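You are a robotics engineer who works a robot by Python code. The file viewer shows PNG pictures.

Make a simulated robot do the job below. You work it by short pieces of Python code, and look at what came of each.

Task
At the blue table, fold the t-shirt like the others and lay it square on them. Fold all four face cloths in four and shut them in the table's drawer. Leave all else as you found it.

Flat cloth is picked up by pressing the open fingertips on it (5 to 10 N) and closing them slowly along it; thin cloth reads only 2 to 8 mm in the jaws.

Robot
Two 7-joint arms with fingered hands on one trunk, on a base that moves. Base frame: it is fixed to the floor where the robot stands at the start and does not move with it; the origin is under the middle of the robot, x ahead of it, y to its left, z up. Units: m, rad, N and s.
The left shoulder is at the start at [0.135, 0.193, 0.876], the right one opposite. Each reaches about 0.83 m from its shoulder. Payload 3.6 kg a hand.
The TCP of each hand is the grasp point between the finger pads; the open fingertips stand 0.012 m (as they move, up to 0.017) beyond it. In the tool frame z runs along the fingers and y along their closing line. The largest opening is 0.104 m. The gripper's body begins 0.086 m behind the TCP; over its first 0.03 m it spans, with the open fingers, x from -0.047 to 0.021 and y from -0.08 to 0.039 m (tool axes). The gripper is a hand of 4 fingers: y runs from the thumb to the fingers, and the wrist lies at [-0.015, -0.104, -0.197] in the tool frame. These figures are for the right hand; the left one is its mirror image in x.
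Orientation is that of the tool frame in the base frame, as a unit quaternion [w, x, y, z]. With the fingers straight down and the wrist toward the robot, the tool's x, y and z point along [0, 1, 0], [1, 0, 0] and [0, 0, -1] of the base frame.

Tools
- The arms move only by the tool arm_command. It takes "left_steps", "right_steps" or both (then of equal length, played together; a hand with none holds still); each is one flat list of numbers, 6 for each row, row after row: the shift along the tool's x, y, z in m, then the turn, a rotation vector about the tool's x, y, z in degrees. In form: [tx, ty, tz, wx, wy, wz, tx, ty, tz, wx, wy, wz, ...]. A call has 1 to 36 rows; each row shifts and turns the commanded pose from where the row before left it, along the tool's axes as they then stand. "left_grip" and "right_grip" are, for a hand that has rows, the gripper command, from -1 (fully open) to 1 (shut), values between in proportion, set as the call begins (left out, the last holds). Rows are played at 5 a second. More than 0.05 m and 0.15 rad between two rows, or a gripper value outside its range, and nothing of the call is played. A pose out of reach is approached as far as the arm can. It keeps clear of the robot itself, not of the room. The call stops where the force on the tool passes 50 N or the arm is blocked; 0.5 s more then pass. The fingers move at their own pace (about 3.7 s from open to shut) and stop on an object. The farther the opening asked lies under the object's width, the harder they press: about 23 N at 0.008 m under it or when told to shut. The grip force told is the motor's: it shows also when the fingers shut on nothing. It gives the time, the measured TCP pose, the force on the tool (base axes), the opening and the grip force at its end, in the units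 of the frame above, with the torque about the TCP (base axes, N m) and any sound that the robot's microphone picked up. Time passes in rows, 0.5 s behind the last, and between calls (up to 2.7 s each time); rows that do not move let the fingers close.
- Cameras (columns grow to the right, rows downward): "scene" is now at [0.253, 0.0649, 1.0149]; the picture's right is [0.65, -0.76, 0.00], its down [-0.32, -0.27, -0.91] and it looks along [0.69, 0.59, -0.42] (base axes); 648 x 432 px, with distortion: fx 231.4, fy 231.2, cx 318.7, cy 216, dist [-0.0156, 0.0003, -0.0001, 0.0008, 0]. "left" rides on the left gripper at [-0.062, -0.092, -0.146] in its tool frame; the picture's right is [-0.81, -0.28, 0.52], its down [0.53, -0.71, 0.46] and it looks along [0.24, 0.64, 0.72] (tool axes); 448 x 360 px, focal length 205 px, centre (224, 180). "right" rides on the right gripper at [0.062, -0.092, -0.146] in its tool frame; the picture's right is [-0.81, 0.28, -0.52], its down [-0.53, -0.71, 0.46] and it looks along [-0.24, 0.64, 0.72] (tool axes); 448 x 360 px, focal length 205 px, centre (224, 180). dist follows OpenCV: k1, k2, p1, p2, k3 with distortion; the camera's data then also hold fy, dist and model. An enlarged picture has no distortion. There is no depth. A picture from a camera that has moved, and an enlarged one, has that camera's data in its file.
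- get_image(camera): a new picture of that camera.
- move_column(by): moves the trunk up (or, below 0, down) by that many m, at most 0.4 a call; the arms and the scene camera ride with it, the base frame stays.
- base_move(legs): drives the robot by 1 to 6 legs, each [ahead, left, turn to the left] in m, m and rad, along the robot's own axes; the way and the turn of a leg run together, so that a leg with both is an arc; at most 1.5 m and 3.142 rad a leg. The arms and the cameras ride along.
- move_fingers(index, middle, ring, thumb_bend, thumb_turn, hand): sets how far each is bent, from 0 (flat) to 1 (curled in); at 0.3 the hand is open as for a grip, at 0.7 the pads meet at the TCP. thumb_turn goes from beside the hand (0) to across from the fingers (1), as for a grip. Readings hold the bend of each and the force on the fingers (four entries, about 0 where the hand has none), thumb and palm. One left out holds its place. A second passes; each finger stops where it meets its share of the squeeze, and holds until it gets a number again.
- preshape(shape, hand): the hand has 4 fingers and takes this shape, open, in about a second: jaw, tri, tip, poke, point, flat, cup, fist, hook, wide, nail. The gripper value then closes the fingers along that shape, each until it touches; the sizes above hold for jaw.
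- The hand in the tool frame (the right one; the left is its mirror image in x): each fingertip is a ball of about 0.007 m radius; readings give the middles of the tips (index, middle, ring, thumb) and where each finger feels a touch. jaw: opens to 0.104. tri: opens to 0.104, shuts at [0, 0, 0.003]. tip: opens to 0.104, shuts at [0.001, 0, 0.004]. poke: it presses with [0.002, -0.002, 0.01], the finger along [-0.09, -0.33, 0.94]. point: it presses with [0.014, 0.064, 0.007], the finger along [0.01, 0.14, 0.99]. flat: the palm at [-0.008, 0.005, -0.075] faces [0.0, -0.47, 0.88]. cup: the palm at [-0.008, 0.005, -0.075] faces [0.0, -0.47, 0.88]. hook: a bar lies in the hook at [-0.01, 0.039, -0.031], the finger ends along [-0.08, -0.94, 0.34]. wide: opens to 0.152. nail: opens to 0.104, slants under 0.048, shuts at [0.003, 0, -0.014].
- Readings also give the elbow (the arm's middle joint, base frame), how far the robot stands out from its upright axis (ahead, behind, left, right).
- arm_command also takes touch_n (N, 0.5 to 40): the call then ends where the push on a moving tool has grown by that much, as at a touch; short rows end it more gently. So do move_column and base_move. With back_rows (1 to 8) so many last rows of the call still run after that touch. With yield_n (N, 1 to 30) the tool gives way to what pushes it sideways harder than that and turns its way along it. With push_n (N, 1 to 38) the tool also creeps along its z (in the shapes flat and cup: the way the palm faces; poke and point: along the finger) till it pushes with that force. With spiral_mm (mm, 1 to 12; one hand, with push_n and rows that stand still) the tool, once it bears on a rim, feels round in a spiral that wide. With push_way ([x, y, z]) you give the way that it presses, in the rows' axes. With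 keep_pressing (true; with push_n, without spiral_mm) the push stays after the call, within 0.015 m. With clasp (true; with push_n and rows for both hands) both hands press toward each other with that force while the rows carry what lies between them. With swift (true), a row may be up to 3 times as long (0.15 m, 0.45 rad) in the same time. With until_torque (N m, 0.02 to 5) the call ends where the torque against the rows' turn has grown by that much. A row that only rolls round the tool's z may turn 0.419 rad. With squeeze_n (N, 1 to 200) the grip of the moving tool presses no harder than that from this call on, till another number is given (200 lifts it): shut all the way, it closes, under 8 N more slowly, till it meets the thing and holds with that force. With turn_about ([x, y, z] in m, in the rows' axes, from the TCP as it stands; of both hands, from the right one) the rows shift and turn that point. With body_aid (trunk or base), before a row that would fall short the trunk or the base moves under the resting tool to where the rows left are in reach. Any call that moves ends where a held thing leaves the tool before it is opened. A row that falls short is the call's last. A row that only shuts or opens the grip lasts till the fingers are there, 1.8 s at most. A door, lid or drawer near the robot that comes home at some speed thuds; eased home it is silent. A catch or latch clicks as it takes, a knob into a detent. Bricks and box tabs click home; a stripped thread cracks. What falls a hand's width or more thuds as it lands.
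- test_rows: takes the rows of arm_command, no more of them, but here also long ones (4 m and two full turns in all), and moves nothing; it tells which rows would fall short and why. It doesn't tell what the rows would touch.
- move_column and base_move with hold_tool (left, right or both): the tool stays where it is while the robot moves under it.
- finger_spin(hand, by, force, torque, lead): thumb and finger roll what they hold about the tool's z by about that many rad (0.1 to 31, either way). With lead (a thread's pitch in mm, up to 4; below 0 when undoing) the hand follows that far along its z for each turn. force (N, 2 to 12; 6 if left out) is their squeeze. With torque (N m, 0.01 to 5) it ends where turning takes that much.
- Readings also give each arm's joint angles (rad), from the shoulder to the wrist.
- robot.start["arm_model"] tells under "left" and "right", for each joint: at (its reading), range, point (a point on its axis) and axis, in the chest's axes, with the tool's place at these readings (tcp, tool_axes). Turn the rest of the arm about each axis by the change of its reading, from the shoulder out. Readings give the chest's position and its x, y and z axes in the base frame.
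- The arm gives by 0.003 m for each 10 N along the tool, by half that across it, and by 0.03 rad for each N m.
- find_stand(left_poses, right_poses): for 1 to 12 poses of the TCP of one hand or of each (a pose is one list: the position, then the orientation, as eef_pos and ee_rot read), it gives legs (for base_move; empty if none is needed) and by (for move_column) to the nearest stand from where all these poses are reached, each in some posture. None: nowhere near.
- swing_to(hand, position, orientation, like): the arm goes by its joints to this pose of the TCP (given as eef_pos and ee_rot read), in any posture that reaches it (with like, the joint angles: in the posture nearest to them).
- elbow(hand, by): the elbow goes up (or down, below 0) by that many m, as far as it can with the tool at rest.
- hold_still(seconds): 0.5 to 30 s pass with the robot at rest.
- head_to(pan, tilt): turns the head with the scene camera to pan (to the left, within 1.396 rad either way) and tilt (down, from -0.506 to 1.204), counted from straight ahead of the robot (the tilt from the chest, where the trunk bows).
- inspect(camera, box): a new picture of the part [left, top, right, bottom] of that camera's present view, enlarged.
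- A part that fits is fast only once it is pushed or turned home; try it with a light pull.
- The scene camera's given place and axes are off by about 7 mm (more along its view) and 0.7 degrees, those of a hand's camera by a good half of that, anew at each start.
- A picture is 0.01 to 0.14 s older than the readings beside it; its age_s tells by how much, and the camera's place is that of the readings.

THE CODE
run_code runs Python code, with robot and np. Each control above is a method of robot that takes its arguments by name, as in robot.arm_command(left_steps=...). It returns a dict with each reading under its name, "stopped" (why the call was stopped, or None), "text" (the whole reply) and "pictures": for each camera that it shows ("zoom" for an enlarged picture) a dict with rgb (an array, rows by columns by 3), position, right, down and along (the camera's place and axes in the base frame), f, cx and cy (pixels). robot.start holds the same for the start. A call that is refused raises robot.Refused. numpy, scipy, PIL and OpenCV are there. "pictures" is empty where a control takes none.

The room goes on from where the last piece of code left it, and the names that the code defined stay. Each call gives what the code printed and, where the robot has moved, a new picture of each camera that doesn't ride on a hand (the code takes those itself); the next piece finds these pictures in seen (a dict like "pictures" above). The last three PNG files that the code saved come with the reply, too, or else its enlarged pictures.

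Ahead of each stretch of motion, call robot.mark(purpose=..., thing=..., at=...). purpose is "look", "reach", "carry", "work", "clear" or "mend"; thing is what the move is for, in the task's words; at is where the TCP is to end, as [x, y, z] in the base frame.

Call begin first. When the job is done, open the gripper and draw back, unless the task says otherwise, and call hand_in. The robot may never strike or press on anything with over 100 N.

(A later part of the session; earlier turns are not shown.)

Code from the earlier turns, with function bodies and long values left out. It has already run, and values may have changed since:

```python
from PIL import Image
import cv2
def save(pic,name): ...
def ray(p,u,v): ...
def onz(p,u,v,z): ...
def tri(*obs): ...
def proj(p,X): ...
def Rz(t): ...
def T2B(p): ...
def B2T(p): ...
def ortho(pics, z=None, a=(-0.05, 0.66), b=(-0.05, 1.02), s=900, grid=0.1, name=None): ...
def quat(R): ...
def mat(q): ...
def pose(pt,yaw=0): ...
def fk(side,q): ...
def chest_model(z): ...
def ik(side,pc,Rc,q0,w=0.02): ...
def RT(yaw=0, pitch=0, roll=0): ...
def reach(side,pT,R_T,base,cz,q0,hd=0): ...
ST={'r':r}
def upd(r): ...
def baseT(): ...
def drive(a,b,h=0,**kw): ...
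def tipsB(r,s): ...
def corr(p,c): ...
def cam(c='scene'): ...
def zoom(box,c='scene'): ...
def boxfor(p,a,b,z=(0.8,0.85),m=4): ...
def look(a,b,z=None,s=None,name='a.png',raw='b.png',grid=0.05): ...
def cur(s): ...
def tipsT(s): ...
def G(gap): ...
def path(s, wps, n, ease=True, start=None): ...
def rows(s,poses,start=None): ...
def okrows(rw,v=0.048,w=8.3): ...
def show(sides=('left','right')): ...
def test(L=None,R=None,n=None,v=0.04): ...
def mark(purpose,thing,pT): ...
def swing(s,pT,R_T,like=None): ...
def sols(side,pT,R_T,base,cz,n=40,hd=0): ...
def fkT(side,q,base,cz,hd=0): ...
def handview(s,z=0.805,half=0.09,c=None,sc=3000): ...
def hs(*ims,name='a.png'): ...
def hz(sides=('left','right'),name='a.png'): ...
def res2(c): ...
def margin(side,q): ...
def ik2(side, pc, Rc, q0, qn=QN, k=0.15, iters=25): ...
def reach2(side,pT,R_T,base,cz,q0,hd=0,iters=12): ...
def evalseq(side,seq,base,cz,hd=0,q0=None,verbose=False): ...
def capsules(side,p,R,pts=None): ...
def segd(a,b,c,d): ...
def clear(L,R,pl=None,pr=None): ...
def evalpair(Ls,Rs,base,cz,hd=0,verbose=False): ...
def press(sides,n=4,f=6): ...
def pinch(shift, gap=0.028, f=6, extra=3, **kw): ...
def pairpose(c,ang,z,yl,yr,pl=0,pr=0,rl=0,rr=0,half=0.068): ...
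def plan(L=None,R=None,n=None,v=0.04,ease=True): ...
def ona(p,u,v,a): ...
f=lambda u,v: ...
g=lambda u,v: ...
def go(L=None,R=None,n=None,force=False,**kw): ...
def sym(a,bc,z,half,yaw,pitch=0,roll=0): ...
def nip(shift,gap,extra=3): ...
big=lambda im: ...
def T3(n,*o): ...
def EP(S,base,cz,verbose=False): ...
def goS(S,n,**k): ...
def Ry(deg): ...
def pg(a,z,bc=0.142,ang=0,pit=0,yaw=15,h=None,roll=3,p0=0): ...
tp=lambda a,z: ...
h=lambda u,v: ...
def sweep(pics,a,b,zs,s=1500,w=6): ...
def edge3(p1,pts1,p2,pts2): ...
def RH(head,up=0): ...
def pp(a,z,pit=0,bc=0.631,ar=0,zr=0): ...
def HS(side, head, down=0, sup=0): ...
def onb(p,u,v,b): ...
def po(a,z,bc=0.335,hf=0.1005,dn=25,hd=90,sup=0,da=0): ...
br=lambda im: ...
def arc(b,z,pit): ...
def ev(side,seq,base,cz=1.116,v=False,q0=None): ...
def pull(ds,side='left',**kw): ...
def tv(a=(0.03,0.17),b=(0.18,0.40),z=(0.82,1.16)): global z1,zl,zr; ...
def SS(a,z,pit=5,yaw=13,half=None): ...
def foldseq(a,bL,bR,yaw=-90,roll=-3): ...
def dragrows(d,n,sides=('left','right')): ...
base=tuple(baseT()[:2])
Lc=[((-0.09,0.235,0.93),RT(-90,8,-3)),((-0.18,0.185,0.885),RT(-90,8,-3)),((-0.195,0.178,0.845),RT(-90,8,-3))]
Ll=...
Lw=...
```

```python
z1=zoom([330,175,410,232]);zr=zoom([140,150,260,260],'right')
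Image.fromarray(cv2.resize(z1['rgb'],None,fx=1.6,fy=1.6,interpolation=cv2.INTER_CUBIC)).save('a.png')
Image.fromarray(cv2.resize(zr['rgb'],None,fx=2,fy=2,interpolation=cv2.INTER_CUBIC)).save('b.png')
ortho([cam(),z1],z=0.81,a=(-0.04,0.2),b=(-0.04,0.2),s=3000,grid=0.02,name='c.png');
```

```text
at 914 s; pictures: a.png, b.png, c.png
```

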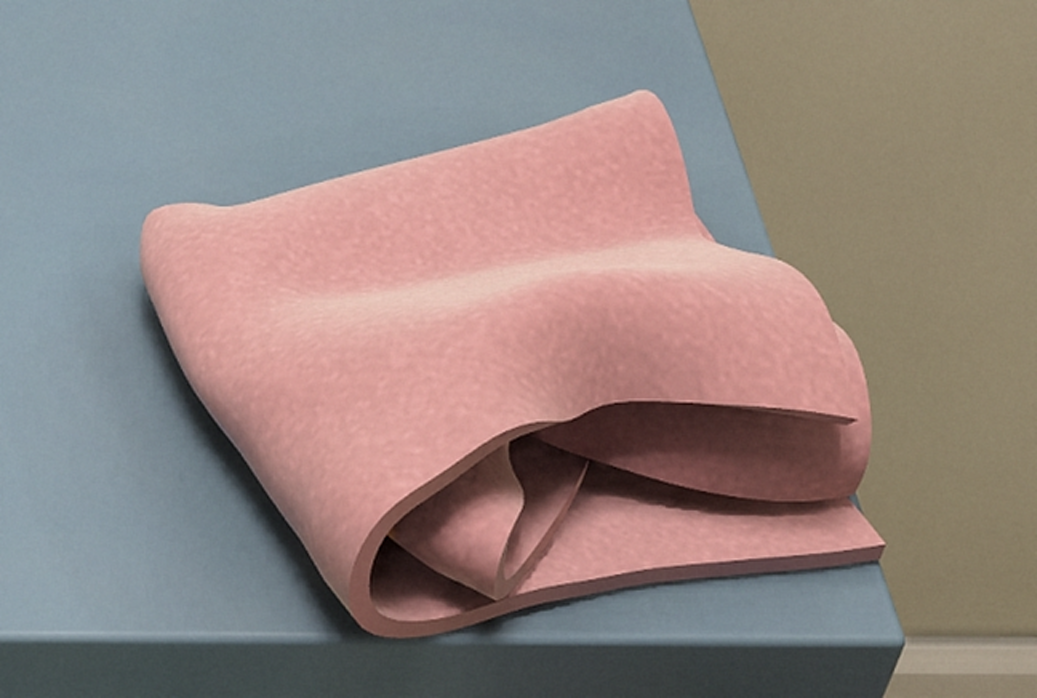

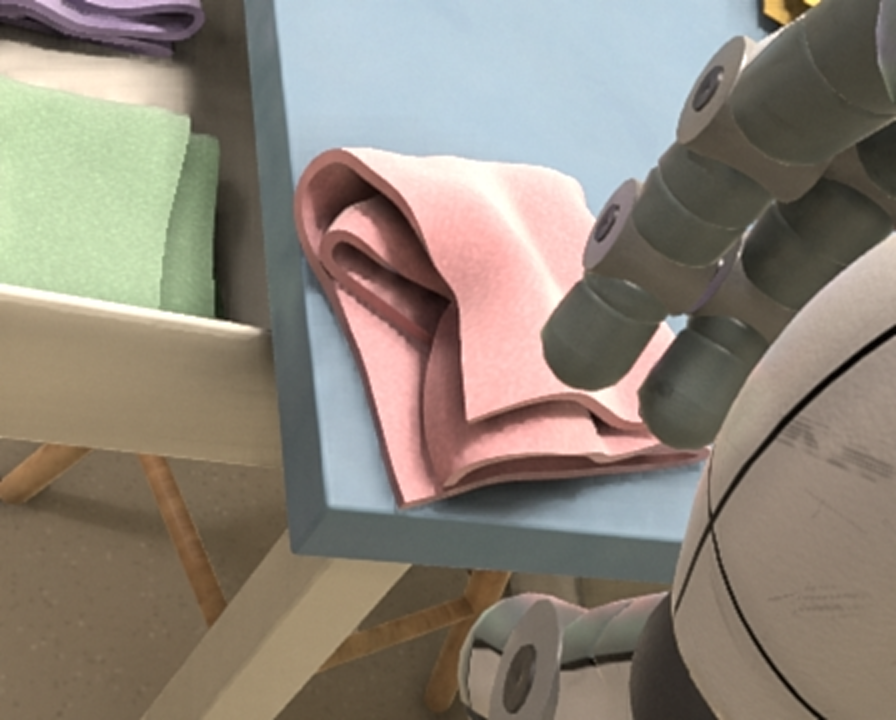

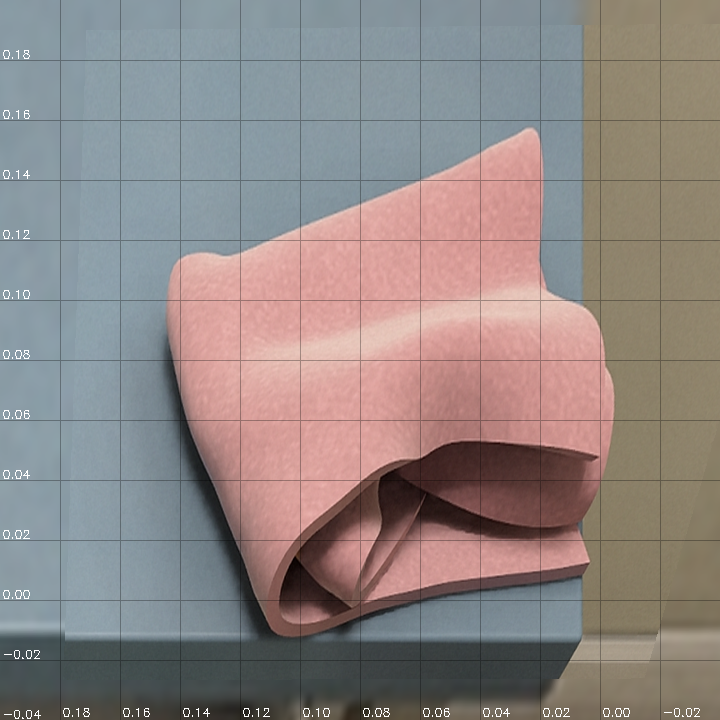

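```python
base=tuple(baseT()[:2])
Rp=RT(-75,7,-3);th=np.array([0.063,0.148,0]);Pp=th+0.03*np.array([0.26,-0.966,0])
Lw=[((-0.10,0.29,0.895),RT(-86,4,-3)),((0.04,0.16,0.905),RT(-78,6,-3)),((Pp[0],Pp[1],0.872),Rp)]
print(Pp,ev('left',Lw+[((Pp[0],Pp[1],0.82),Rp)],base,q0=ST['r']['left_joint angles']))
mark('reach','pink face cloth',(Pp[0],Pp[1],0.82))
go(L=Lw,n=13,lg=G(0.044))
hs(handview('left',z=0.811,half=0.09,c=(0.065,0.09,0)),big(zoom([130,130,350,330],'left')['rgb']),name='c.png');print(tipsT('left'))
```

```text
[0.0708 0.119  0.    ] 0.47
left p [0.0711 0.1183 0.8718] z [-0.02 -0.13 -0.99] y [ 0.25 -0.96  0.12] F [-0.   0.2  0.4] gap 0.0431 gf 0.1 ff [0.0, 0.0, 0.0, 0.0, 0.1, 0.1] q [ 2.02  0.13 -1.49  0.85  1.98 -0.96 -0.77]
['t: 917.6', "left joints allow a turn about the tool's z of: [0.175, -2.094]"]
[[0.073  0.0883 0.8717]
 [0.0889 0.0929 0.8706]
 [0.1059 0.0973 0.8747]
 [0.0632 0.1466 0.8652]]
at 918 s; pictures: scene, c.png
```

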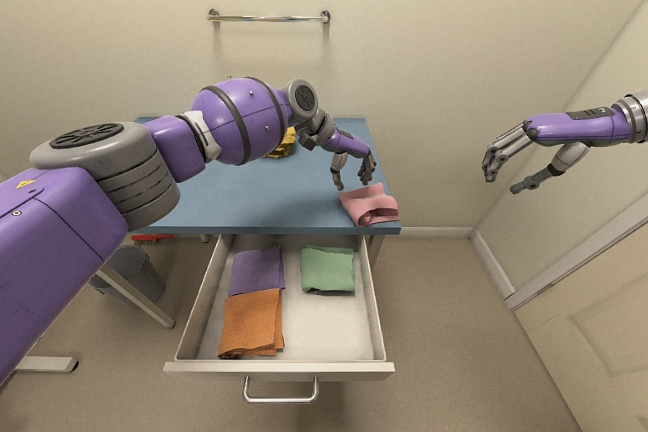

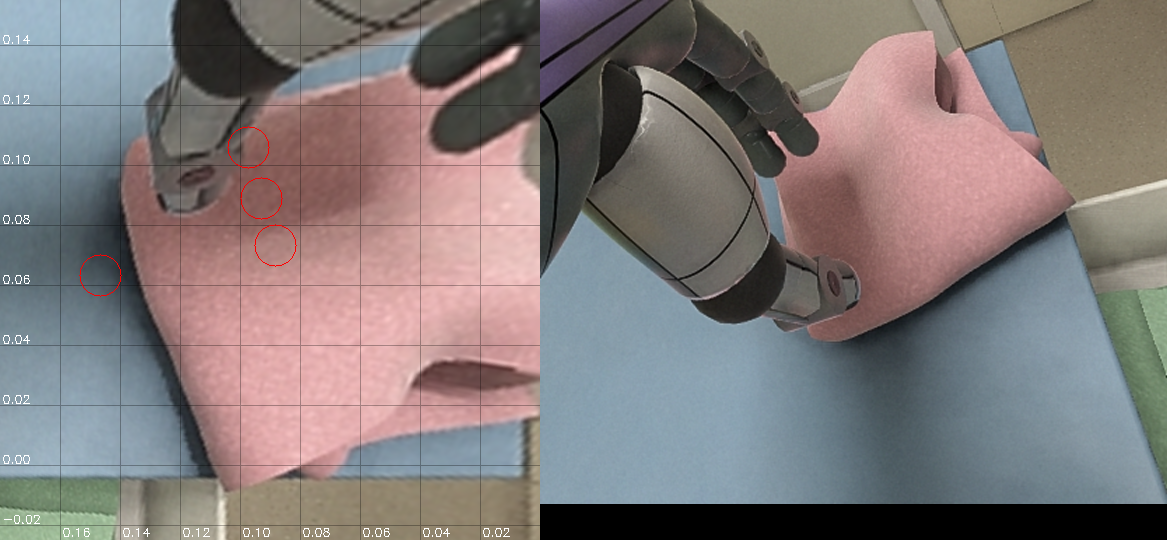

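```python
go(L=[((0.068,0.117,0.826),Rp)],n=4,quiet=True)
press(['left'],5,8)
pinch({'left':+1},0.044,7)
mark('mend','pink face cloth',(0.07,0.2,0.99))
pc=cur('left')[0]
go(L=[((pc[0]+0.003,pc[1]+0.005,0.868),RT(-76,5,-3))],n=5)
tv((-0.03,0.16),(0.0,0.17),(0.8,0.9));hs(big(zoom([130,130,350,330],'left')['rgb']),big(zoom([130,110,260,250],'right')['rgb']),name='b.png')
```

```text
left p [0.068  0.1161 0.8195] z [-0.02 -0.14 -0.99] y [ 0.26 -0.96  0.13] F [-0.4  0.9  4.9] gap 0.0438 gf 0.0 ff [0.0, 0.0, 0.0, 0.0, 0.0, 0.1] q [ 1.94  0.11 -1.52  0.82  1.99 -0.88 -0.83]
['t: 920.3', "left joints allow a turn about the tool's z of: [0.175, -0.349]"]
left p [0.074  0.0955 0.8214] z [-0.02 -0.13 -0.99] y [ 0.26 -0.96  0.13] F [0.6 1.4 6.7] gap 0.0034 gf 23.0 ff [0.1, 0.0, 0.1, 0.1, 0.0, 0.0] q [ 1.94  0.01 -1.5   0.68  1.99 -0.91 -0.87]
['t: 923.2', "left joints allow a turn about the tool's z of: [0.175, -0.349]"]
left p [0.0769 0.0997 0.8647] z [-0.02 -0.1  -1.  ] y [ 0.24 -0.97  0.09] F [ 0.3  0.3 -0.1] gap 0.0 gf 23.0 ff [0.1, 0.0, 0.1, 0.0, 0.1, 0.0] q [ 2.02  0.   -1.48  0.67  1.98 -1.01 -0.82]
['t: 924.7', "left joints allow a turn about the tool's z of: [0.0, -1.92]"]
at 925 s; pictures: scene, a.png, b.png
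```

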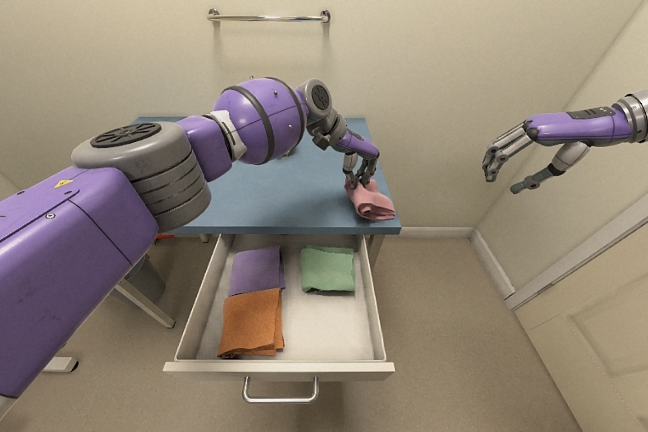

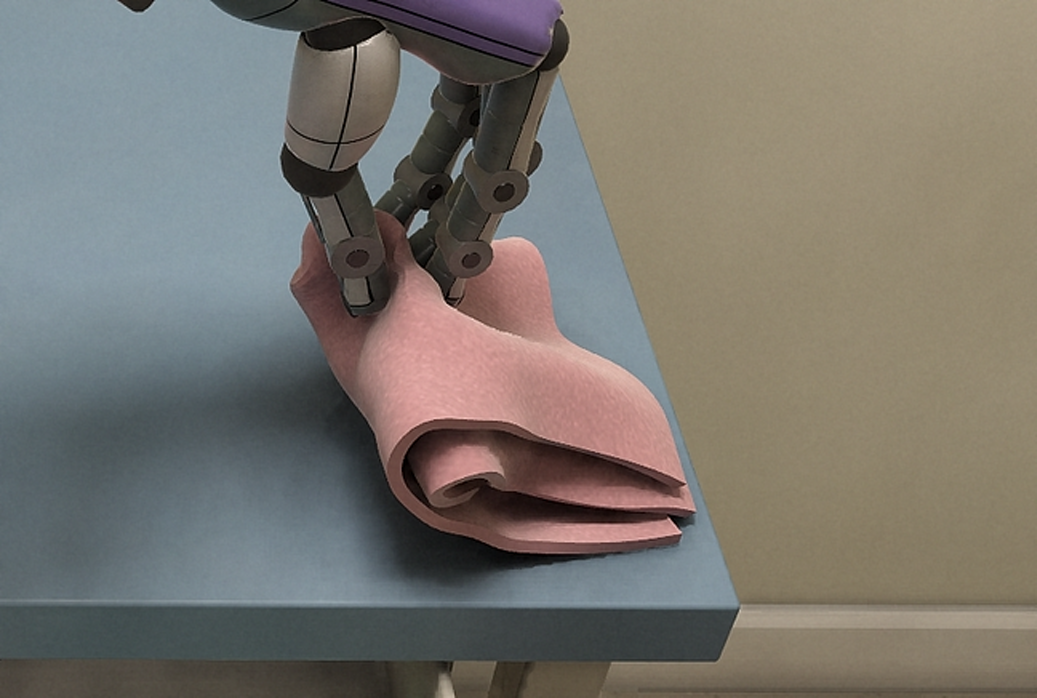

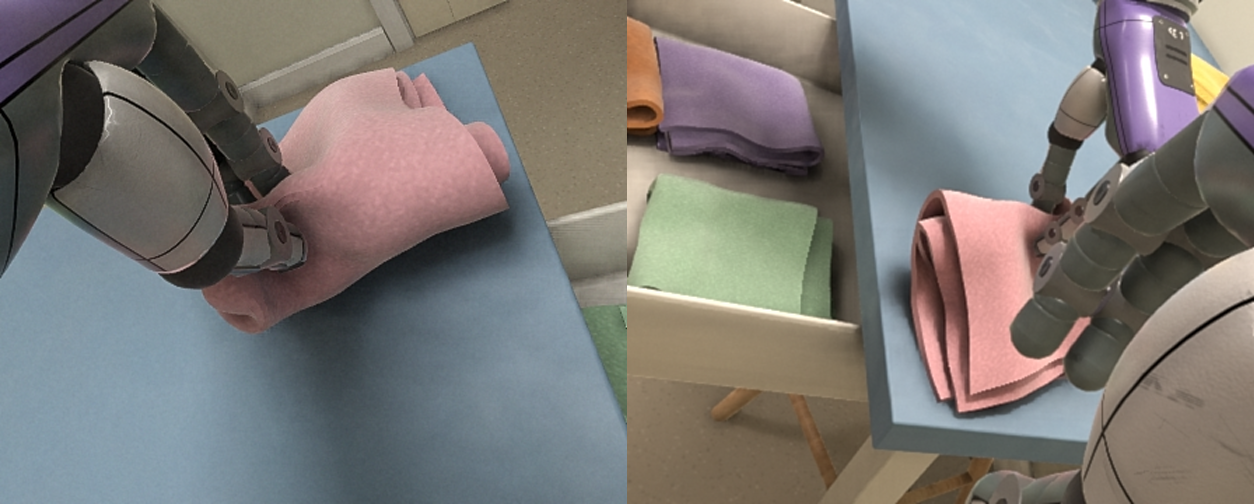

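```python
go(L=[((0.07,0.11,0.92),RT(-78,5,-3)),((0.05,0.16,0.985),RT(-82,6,-3))],n=7)
tv((-0.05,0.14),(0.08,0.24),(0.82,1.0));hs(big(zoom([130,130,350,330],'left')['rgb']),big(zoom([110,30,260,200],'right')['rgb']),name='b.png')
```

```text
left p [0.0502 0.1597 0.9855] z [-0.04 -0.1  -0.99] y [ 0.14 -0.99  0.1 ] F [ 0.1 -0.  -0.7] gap 0.0 gf 23.7 ff [0.0, 0.1, 0.0, 0.0, 0.0, 0.0] q [ 2.2   0.24 -1.42  0.96  2.06 -1.21 -0.75]
['t: 926.6', "left joints allow a turn about the tool's z of: [0.349, -2.618]"]
at 928 s; pictures: scene, a.png, b.png
```

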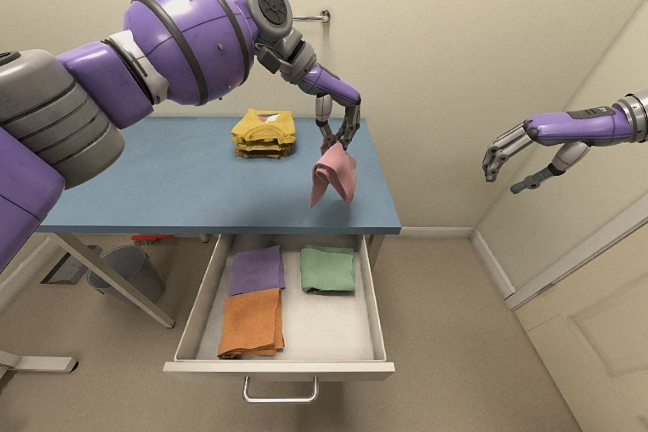

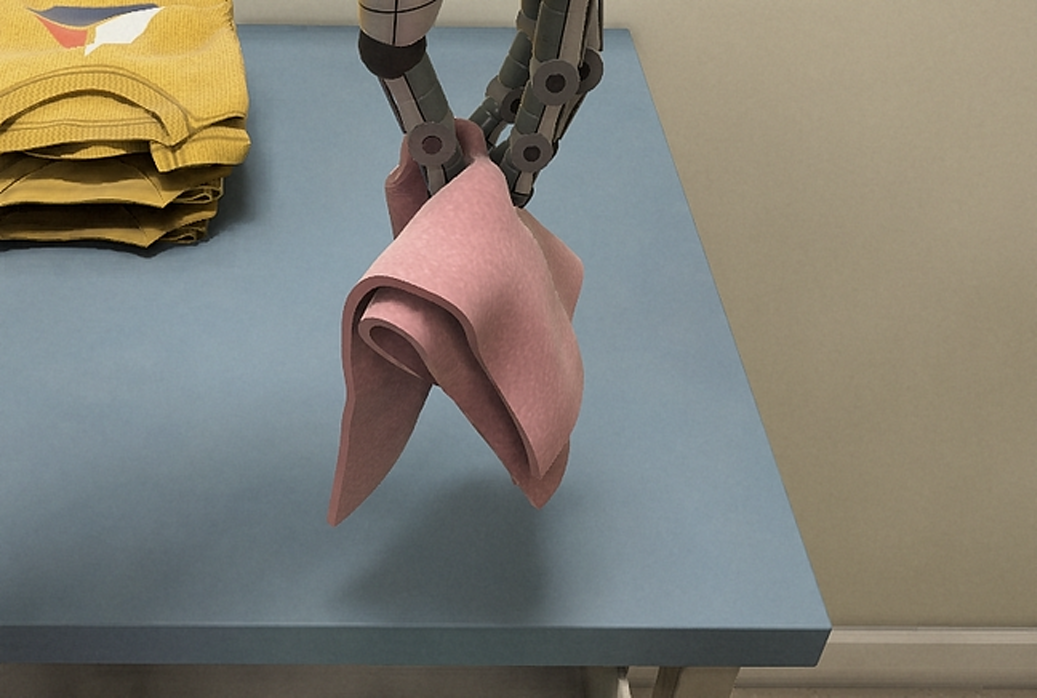

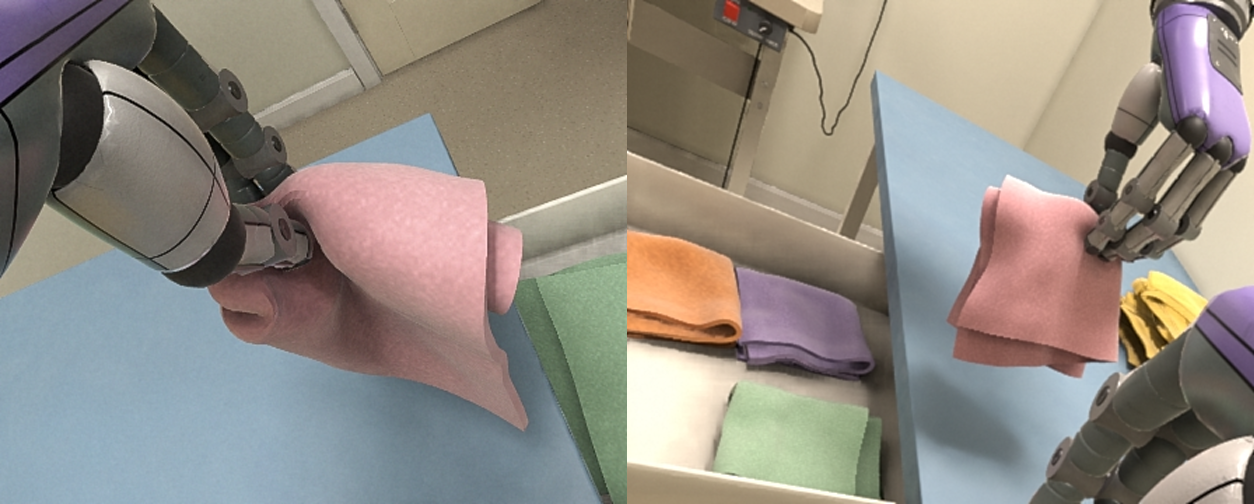

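```python
z1=zoom([305,150,365,215]);zr=zoom([170,70,245,175],'right');zl=zoom([230,190,370,310],'left')
Image.fromarray(cv2.resize(br(z1['rgb']),None,fx=1.6,fy=1.6,interpolation=cv2.INTER_CUBIC)).save('a.png')
hs(big(zl['rgb']),big(zr['rgb']),name='b.png')
```

```text
at 929 s; pictures: a.png, b.png
```

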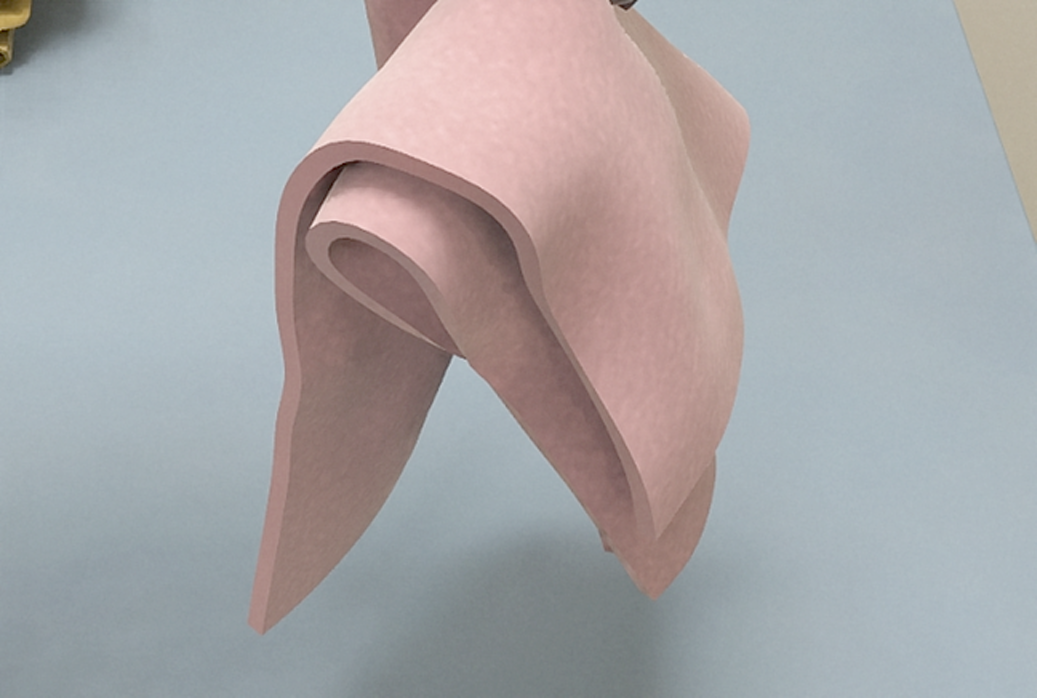

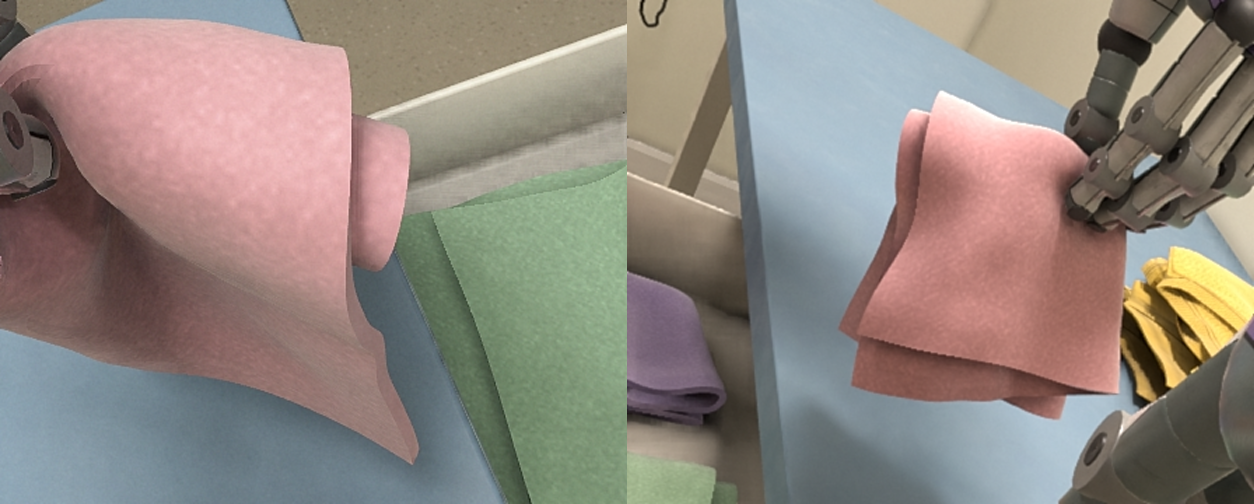

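```python
for nm,u in (('tip',(605,550)),('L2',(654,598)),('L1',(655,540)),('L4',(260,634)),('far',(748,120))):
    best=sorted([(tri((z1,*h(*u)),(zr,*g(*v)))[1][0],v,B2T(tri((z1,*h(*u)),(zr,*g(*v)))[0]).round(3)) for v in ((858,338),(840,328),(853,385),(1060,418),(1118,392))],key=lambda t:t[0])
    print(nm,best[:2])
T3('L4',(z1,*h(260,634)),(zl,*f(414,463)))
T3('loop',(z1,*h(308,240)),(zl,*f(385,268)))
print(cur('left')[0])
```

```text
tip [(0.0008, (858, 338), array([-0.013,  0.15 ,  0.89 ])), (0.0034, (840, 328), array([-0.02 ,  0.15 ,  0.893]))]
L2 [(0.0007, (853, 385), array([-0.009,  0.138,  0.874])), (0.0018, (840, 328), array([-0.027,  0.143,  0.894]))]
L1 [(0.0011, (858, 338), array([-0.017,  0.141,  0.896])), (0.0036, (840, 328), array([-0.024,  0.142,  0.899]))]
L4 [(0.0004, (840, 328), array([0.005, 0.217, 0.851])), (0.0027, (858, 338), array([0.014, 0.218, 0.846]))]
far [(0.0027, (1118, 392), array([0.086, 0.115, 0.927])), (0.011, (1060, 418), array([0.076, 0.114, 0.917]))]
L4 [0.01  0.216 0.846] [0.0011, 0.0011]
loop [-0.008  0.206  0.96 ] [0.0015, 0.0015]
[0.0502 0.1597 0.9855]
at 929 s; pictures: none, as the robot has not moved
```

```python
mark('look','pink face cloth',(0.04,0.14,1.01))
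go(L=[((0.04,0.14,1.01),RT(-52,6,3))],n=5)
z1=zoom(boxfor(cam(),(-0.04,0.1),(0.05,0.22),(0.86,1.02)));zr=zoom([150,50,260,185],'right');zl=zoom([150,160,370,330],'left')
Image.fromarray(cv2.resize(br(z1['rgb']),None,fx=1.6,fy=1.6,interpolation=cv2.INTER_CUBIC)).save('a.png')
hs(big(zl['rgb']),big(zr['rgb']),name='b.png')
```

```text
left p [0.0407 0.1395 1.0097] z [ 0.11 -0.05 -0.99] y [ 0.61 -0.79  0.11] F [ 0.3  0.3 -0.2] gap 0.0 gf 22.7 ff [0.0, 0.1, 0.0, 0.1, 0.0, 0.0] q [ 2.42  0.34 -1.69  1.45  1.63 -0.85  0.23]
['t: 930.0', "left joints allow a turn about the tool's z of: [1.047, -2.094]"]
at 930 s; pictures: scene, a.png, b.png
```

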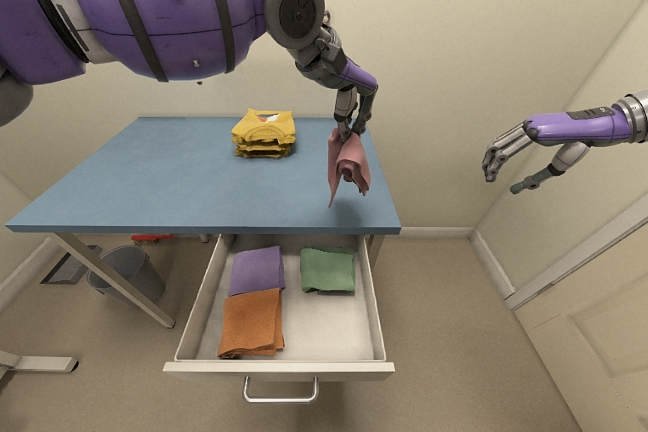

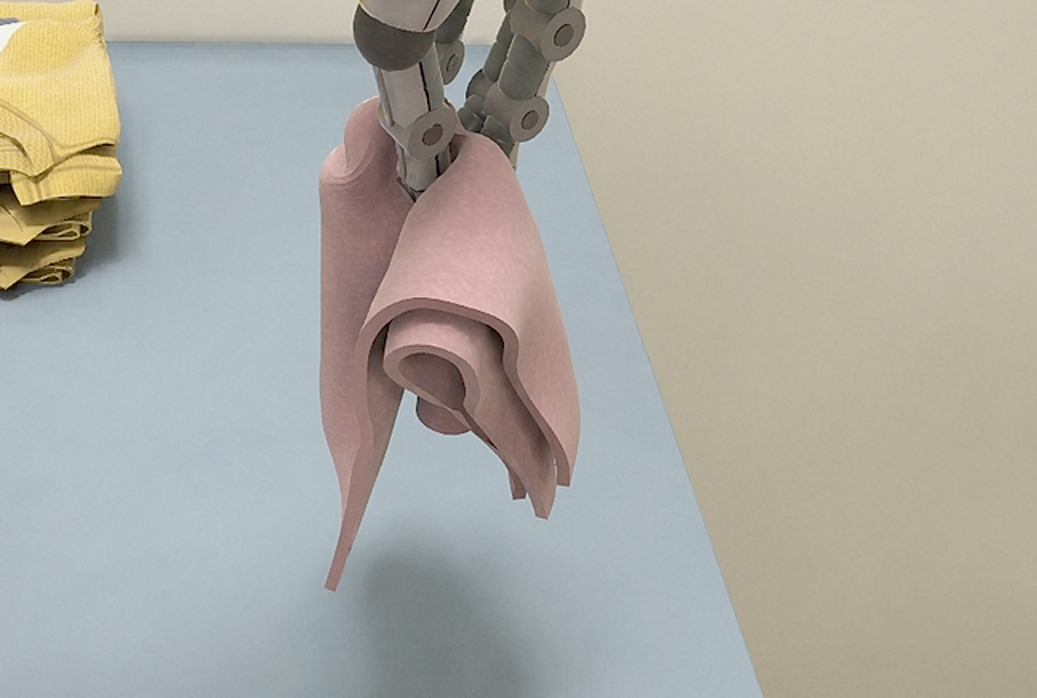

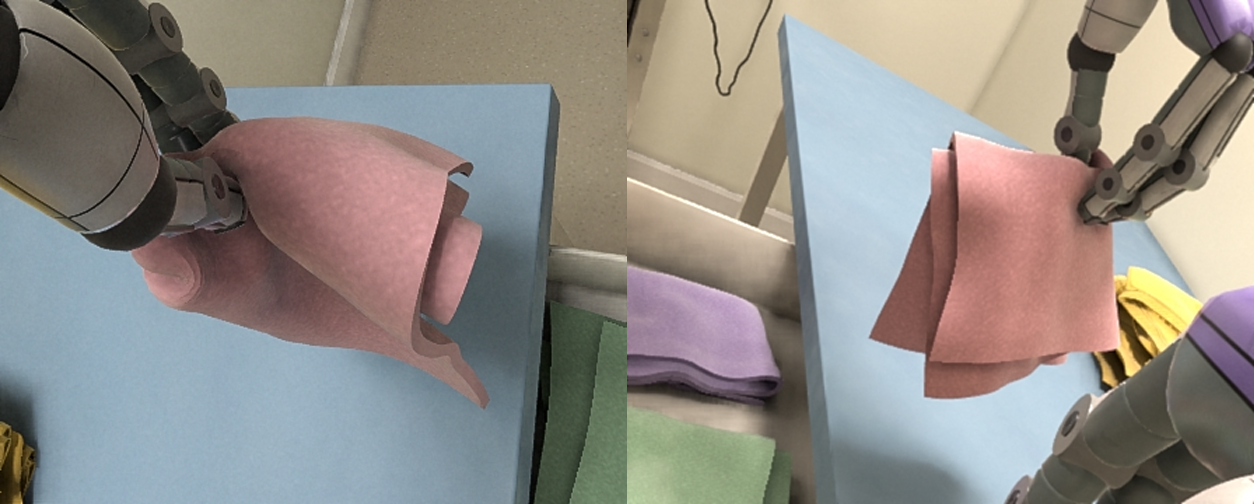

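```python
base=tuple(baseT()[:2])
Lc=[((-0.07,0.09,0.985),RT(-75,14,-1)),((-0.17,0.035,0.945),RT(-88,23,-3)),((-0.184,0.02,0.885),RT(-90,25,-3))]
Ll=[((-0.184,0.07,0.868),RT(-90,25,-3)),((-0.184,0.12,0.845),RT(-90,25,-3)),((-0.184,0.168,0.808),RT(-90,24,-3)),((-0.185,0.195,0.765),RT(-90,18,-3)),((-0.185,0.213,0.73),RT(-90,10,-3))]
print(ev('left',Lc+Ll,base,v=True,q0=ST['r']['left_joint angles']));test(Lc+Ll)
mark('carry','pink face cloth',Ll[-1][0])
go(L=Lc,n=12)
tv((-0.28,-0.1),(-0.06,0.16),(0.69,0.9));hs(big(cam('left')['rgb']),big(cam('right')['rgb']),name='b.png')
```

```text
left [-0.07  0.09  0.98] m 0.74 [ 2.06  0.43 -1.38  1.77  1.56 -0.86  0.04] el [-0.18  0.51  1.1 ] wr [-0.09  0.24  1.15]
   left [-0.17  0.04  0.94] m 0.56 [ 1.89  0.38 -1.41  1.96  1.46 -0.67  0.  ] el [-0.19  0.49  1.05] wr [-0.15  0.21  1.08]
   left [-0.18  0.02  0.88] m 0.59 [ 1.79  0.35 -1.51  1.92  1.39 -0.54 -0.07] el [-0.19  0.49  1.01] wr [-0.16  0.2   1.02]
   left [-0.18  0.07  0.87] m 0.51 [ 1.74  0.51 -1.52  2.01  1.48 -0.52 -0.22] el [-0.21  0.53  1.01] wr [-0.16  0.25  1.  ]
   left [-0.18  0.12  0.84] m 0.46 [ 1.67  0.67 -1.5   2.05  1.61 -0.52 -0.45] el [-0.24  0.57  1.  ] wr [-0.16  0.3   0.98]
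   left [-0.18  0.17  0.81] m 0.47 [ 1.57  0.79 -1.49  2.04  1.76 -0.54 -0.72] el [-0.27  0.61  0.99] wr [-0.16  0.34  0.94]
   left [-0.18  0.2   0.76] m 0.51 [ 1.56  0.81 -1.55  2.    1.7  -0.56 -0.73] el [-0.28  0.61  0.98] wr [-0.16  0.35  0.92]
   left [-0.18  0.21  0.73] m 0.55 [ 1.59  0.79 -1.62  1.96  1.55 -0.61 -0.61] el [-0.27  0.6   0.99] wr [-0.16  0.35  0.91]
0.46
every row is in reach
left fingertips at the last pose, as now bent (base frame): [[0.498, 0.307, 0.728], [0.512, 0.312, 0.725], [0.528, 0.325, 0.729], [0.497, 0.329, 0.723]]
left p [-0.184   0.0194  0.8851] z [-0.05 -0.43 -0.9 ] y [ 0.01 -0.9   0.43] F [ 0.   0.1 -0.2] gap 0.0 gf 22.8 ff [0.0, 0.0, 0.1, 0.0, 0.1, 0.0] q [ 2.01  0.34 -1.71  1.92  1.46 -0.36 -0.02]
['t: 933.5', "left joints allow a turn about the tool's z of: [0.0, 0.0]"]
at 934 s; pictures: scene, a.png, b.png
```

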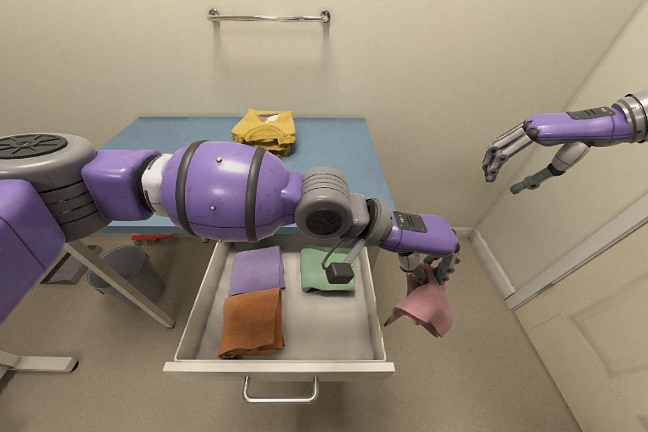

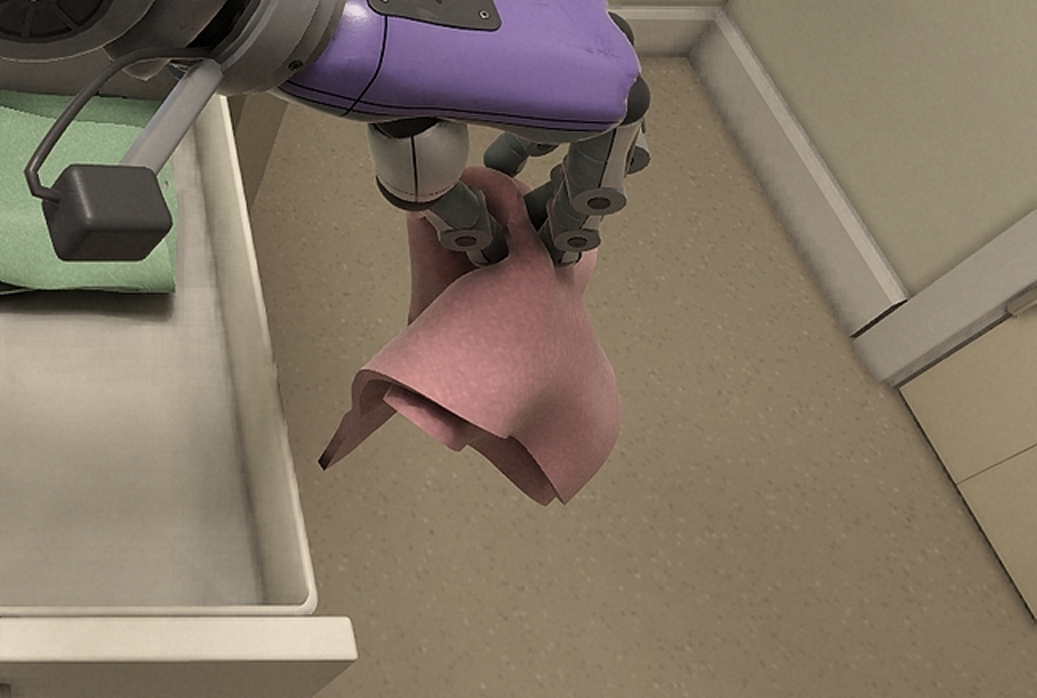

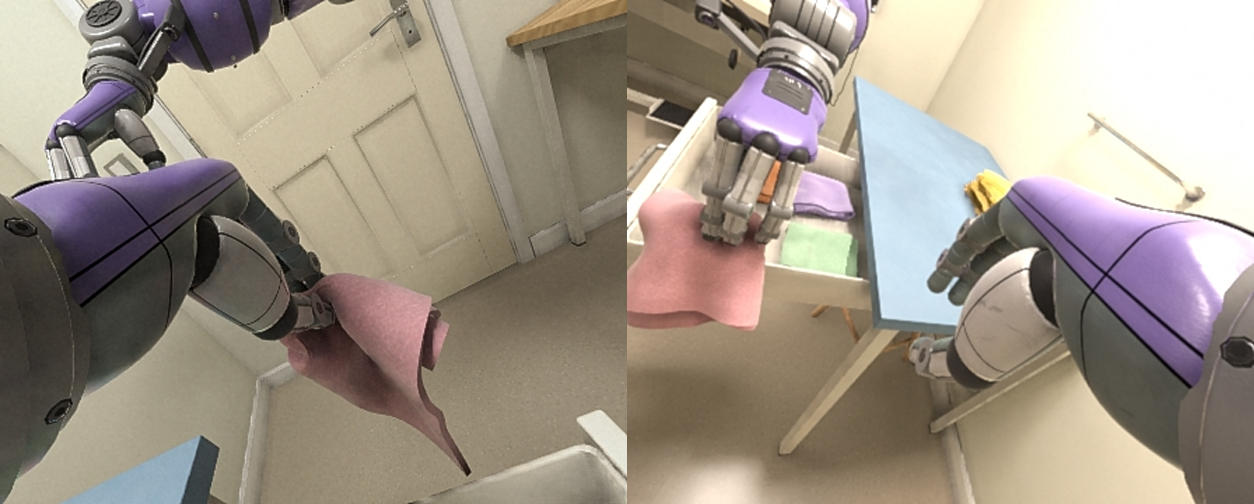

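```python
zl=cam('left')
T3('L4',(z1,*h(322,468)),(zl,*f(468,473)))
T3('fold near',(z1,*h(358,375)),(zl,*f(419,375)))
print(B2T(onz(z1,*h(290,450),0.76)).round(3),B2T(onz(z1,*h(352,620),0.77)).round(3))
print(ona(z1,*h(562,503),-0.25).round(3))
```

```text
L4 [-0.207  0.058  0.716] [0.0019, 0.0019]
fold near [-0.225  0.084  0.867] [0.0029, 0.0029]
[-0.215  0.085  0.76 ] [-0.278  0.076  0.77 ]
[-0.25   0.003  0.808]
at 934 s; pictures: none, as the robot has not moved
```

```python
Ll=[((-0.184,0.068,0.852),RT(-90,25,-3)),((-0.184,0.11,0.826),RT(-90,25,-3)),((-0.184,0.15,0.797),RT(-90,23,-3)),((-0.184,0.186,0.763),RT(-90,17,-3)),((-0.184,0.211,0.732),RT(-90,10,-3))]
go(L=Ll,n=16)
tv((-0.28,-0.1),(0.08,0.3),(0.69,0.8));hs(big(zoom([130,130,370,330],'left')['rgb']),big(zoom([0,80,160,230],'right')['rgb']),name='b.png')
```

```text
left p [-0.183   0.2117  0.7323] z [-0.05 -0.17 -0.98] y [ 0.   -0.98  0.17] F [ 0.1 -0.   0.2] gap 0.0 gf 23.0 ff [0.1, 0.0, 0.0, 0.0, 0.0, 0.0] q [ 1.82  0.76 -1.84  1.96  1.66 -0.48 -0.62]
['t: 937.9', "left joints allow a turn about the tool's z of: [3.142, 0.0]"]
at 938 s; pictures: scene, a.png, b.png
```

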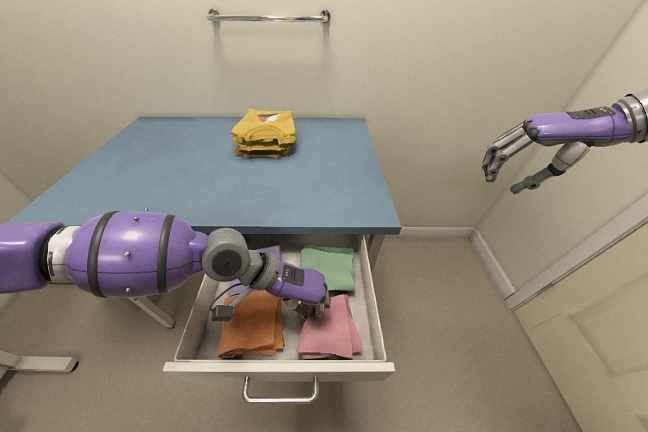

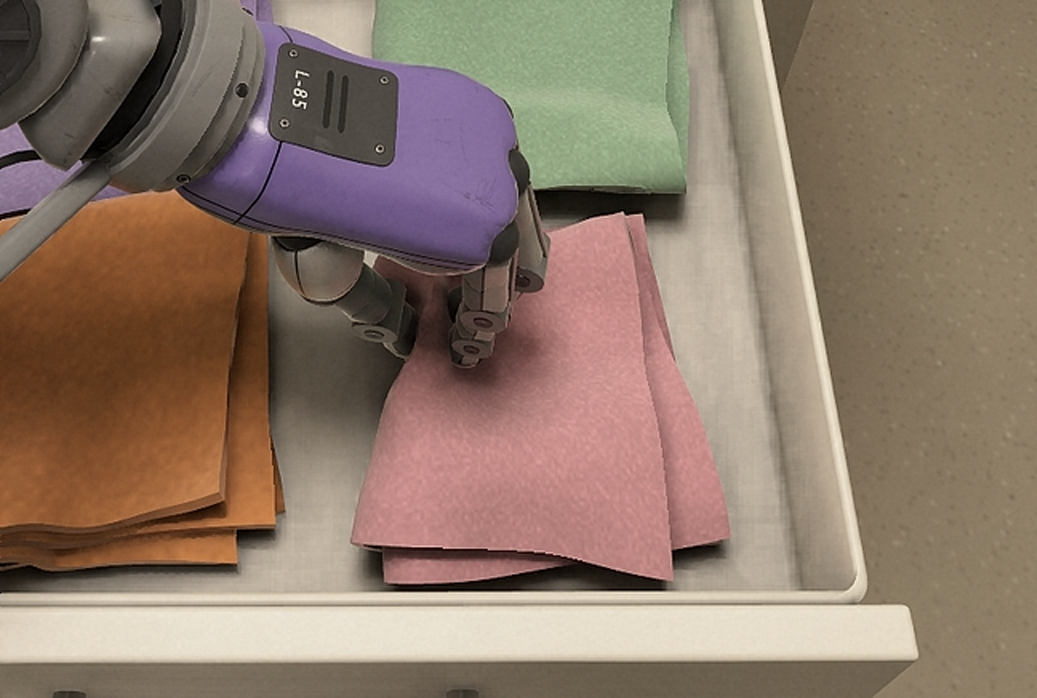

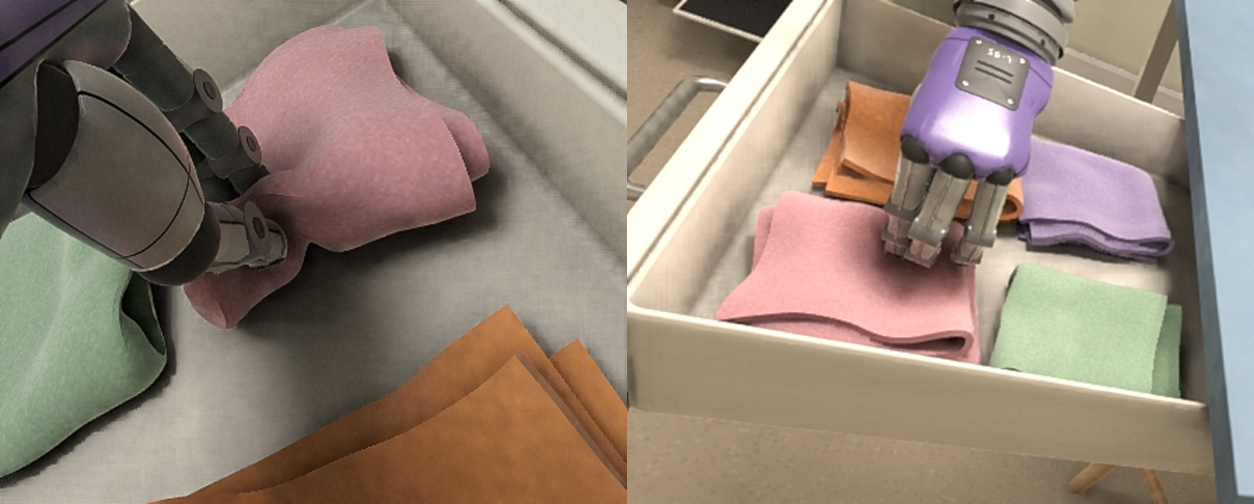

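```python
mark('clear','pink face cloth',(-0.2,0.29,0.85))
Lw=[((-0.184,0.231,0.729),RT(-90,6,-3),7),((-0.184,0.234,0.745),RT(-90,4,-3),9),((-0.186,0.24,0.79),RT(-90,4,-3),11.5),((-0.19,0.29,0.85),RT(-80,10,-3),15)]
go(L=Lw,n=15,lg=G(0.044),ease=False)
look((-0.30,0.0),(0.07,0.30),z=0.705);hs(big(cam('left')['rgb']),big(zoom([0,80,160,230],'right')['rgb']),name='c.png')
```

```text
left p [-0.1899  0.2898  0.851 ] z [-0.02 -0.18 -0.98] y [ 0.17 -0.97  0.18] F [0.4 0.4 0.2] gap 0.0433 gf 0.0 ff [0.0, 0.0, 0.0, 0.0, 0.0, 0.0] q [ 2.05  1.14 -1.76  2.28  1.75 -0.63 -0.45]
['t: 941.4', "left joints allow a turn about the tool's z of: [3.316, -0.524]"]
at 941 s; pictures: scene, a.png, b.png, c.png
```

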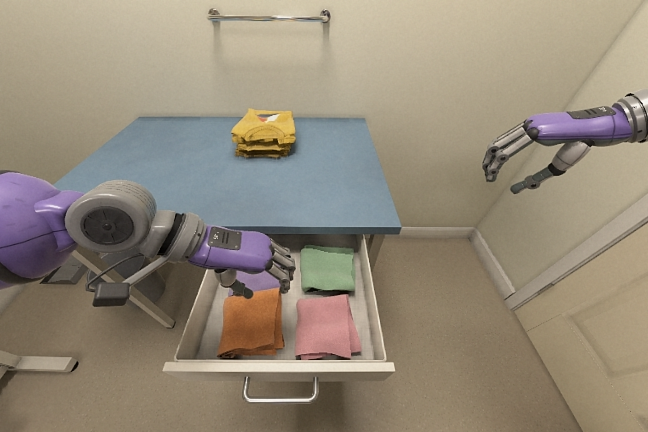

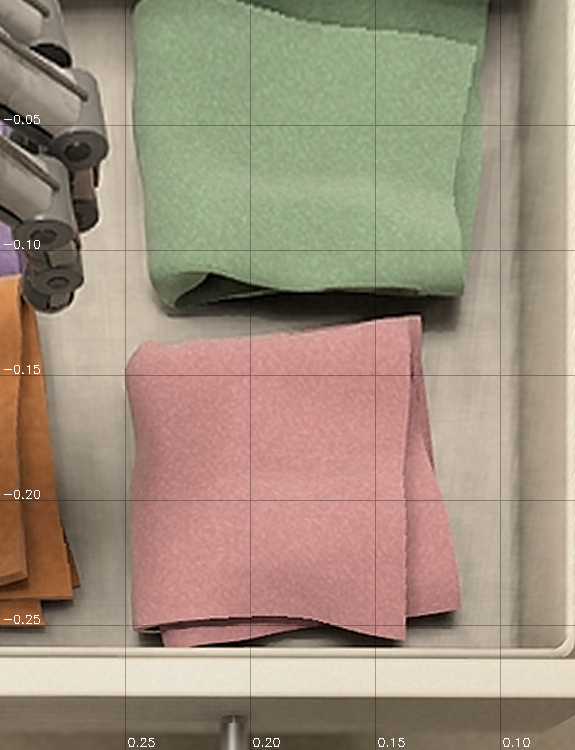

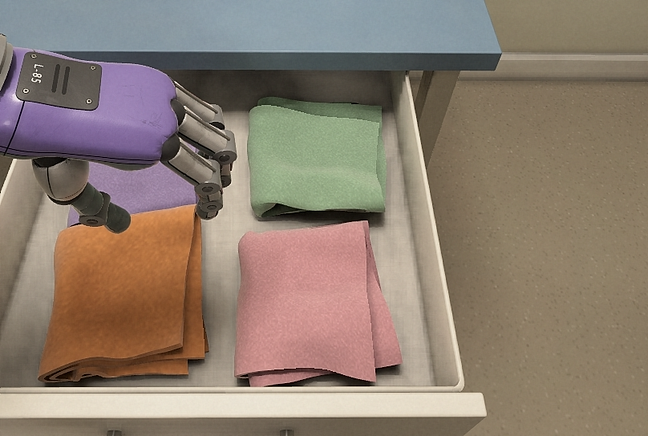

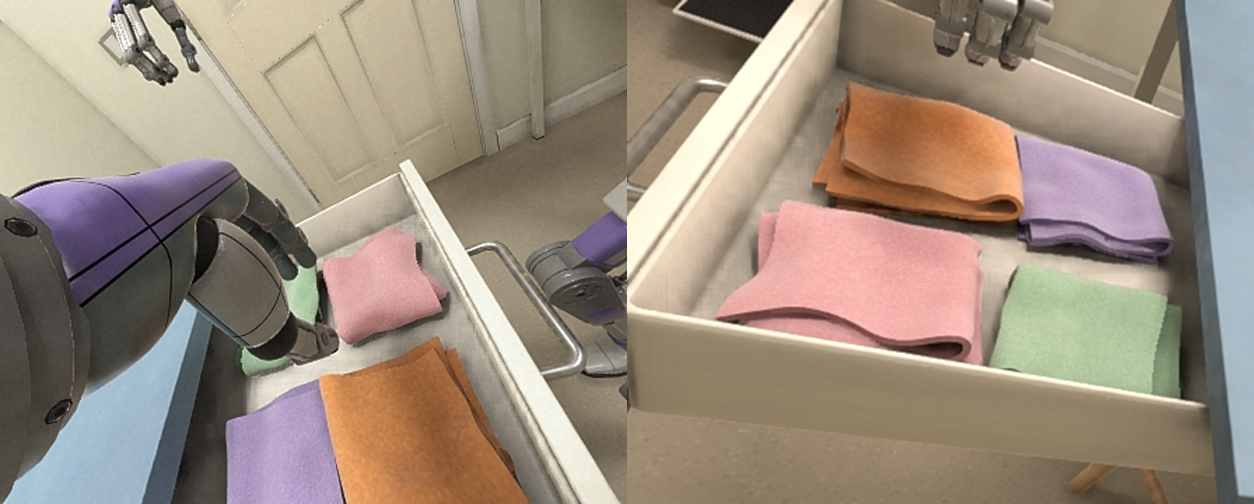

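```python
z1=zoom([288,285,370,368]);zr=zoom([15,135,100,200],'right');zl=zoom([220,150,330,260],'left')
Image.fromarray(cv2.resize(z1['rgb'],None,fx=1.6,fy=1.6,interpolation=cv2.INTER_CUBIC)).save('a.png')
hs(big(zl['rgb']),big(zr['rgb']),name='b.png')
```

```text
at 941 s; pictures: a.png, b.png
```

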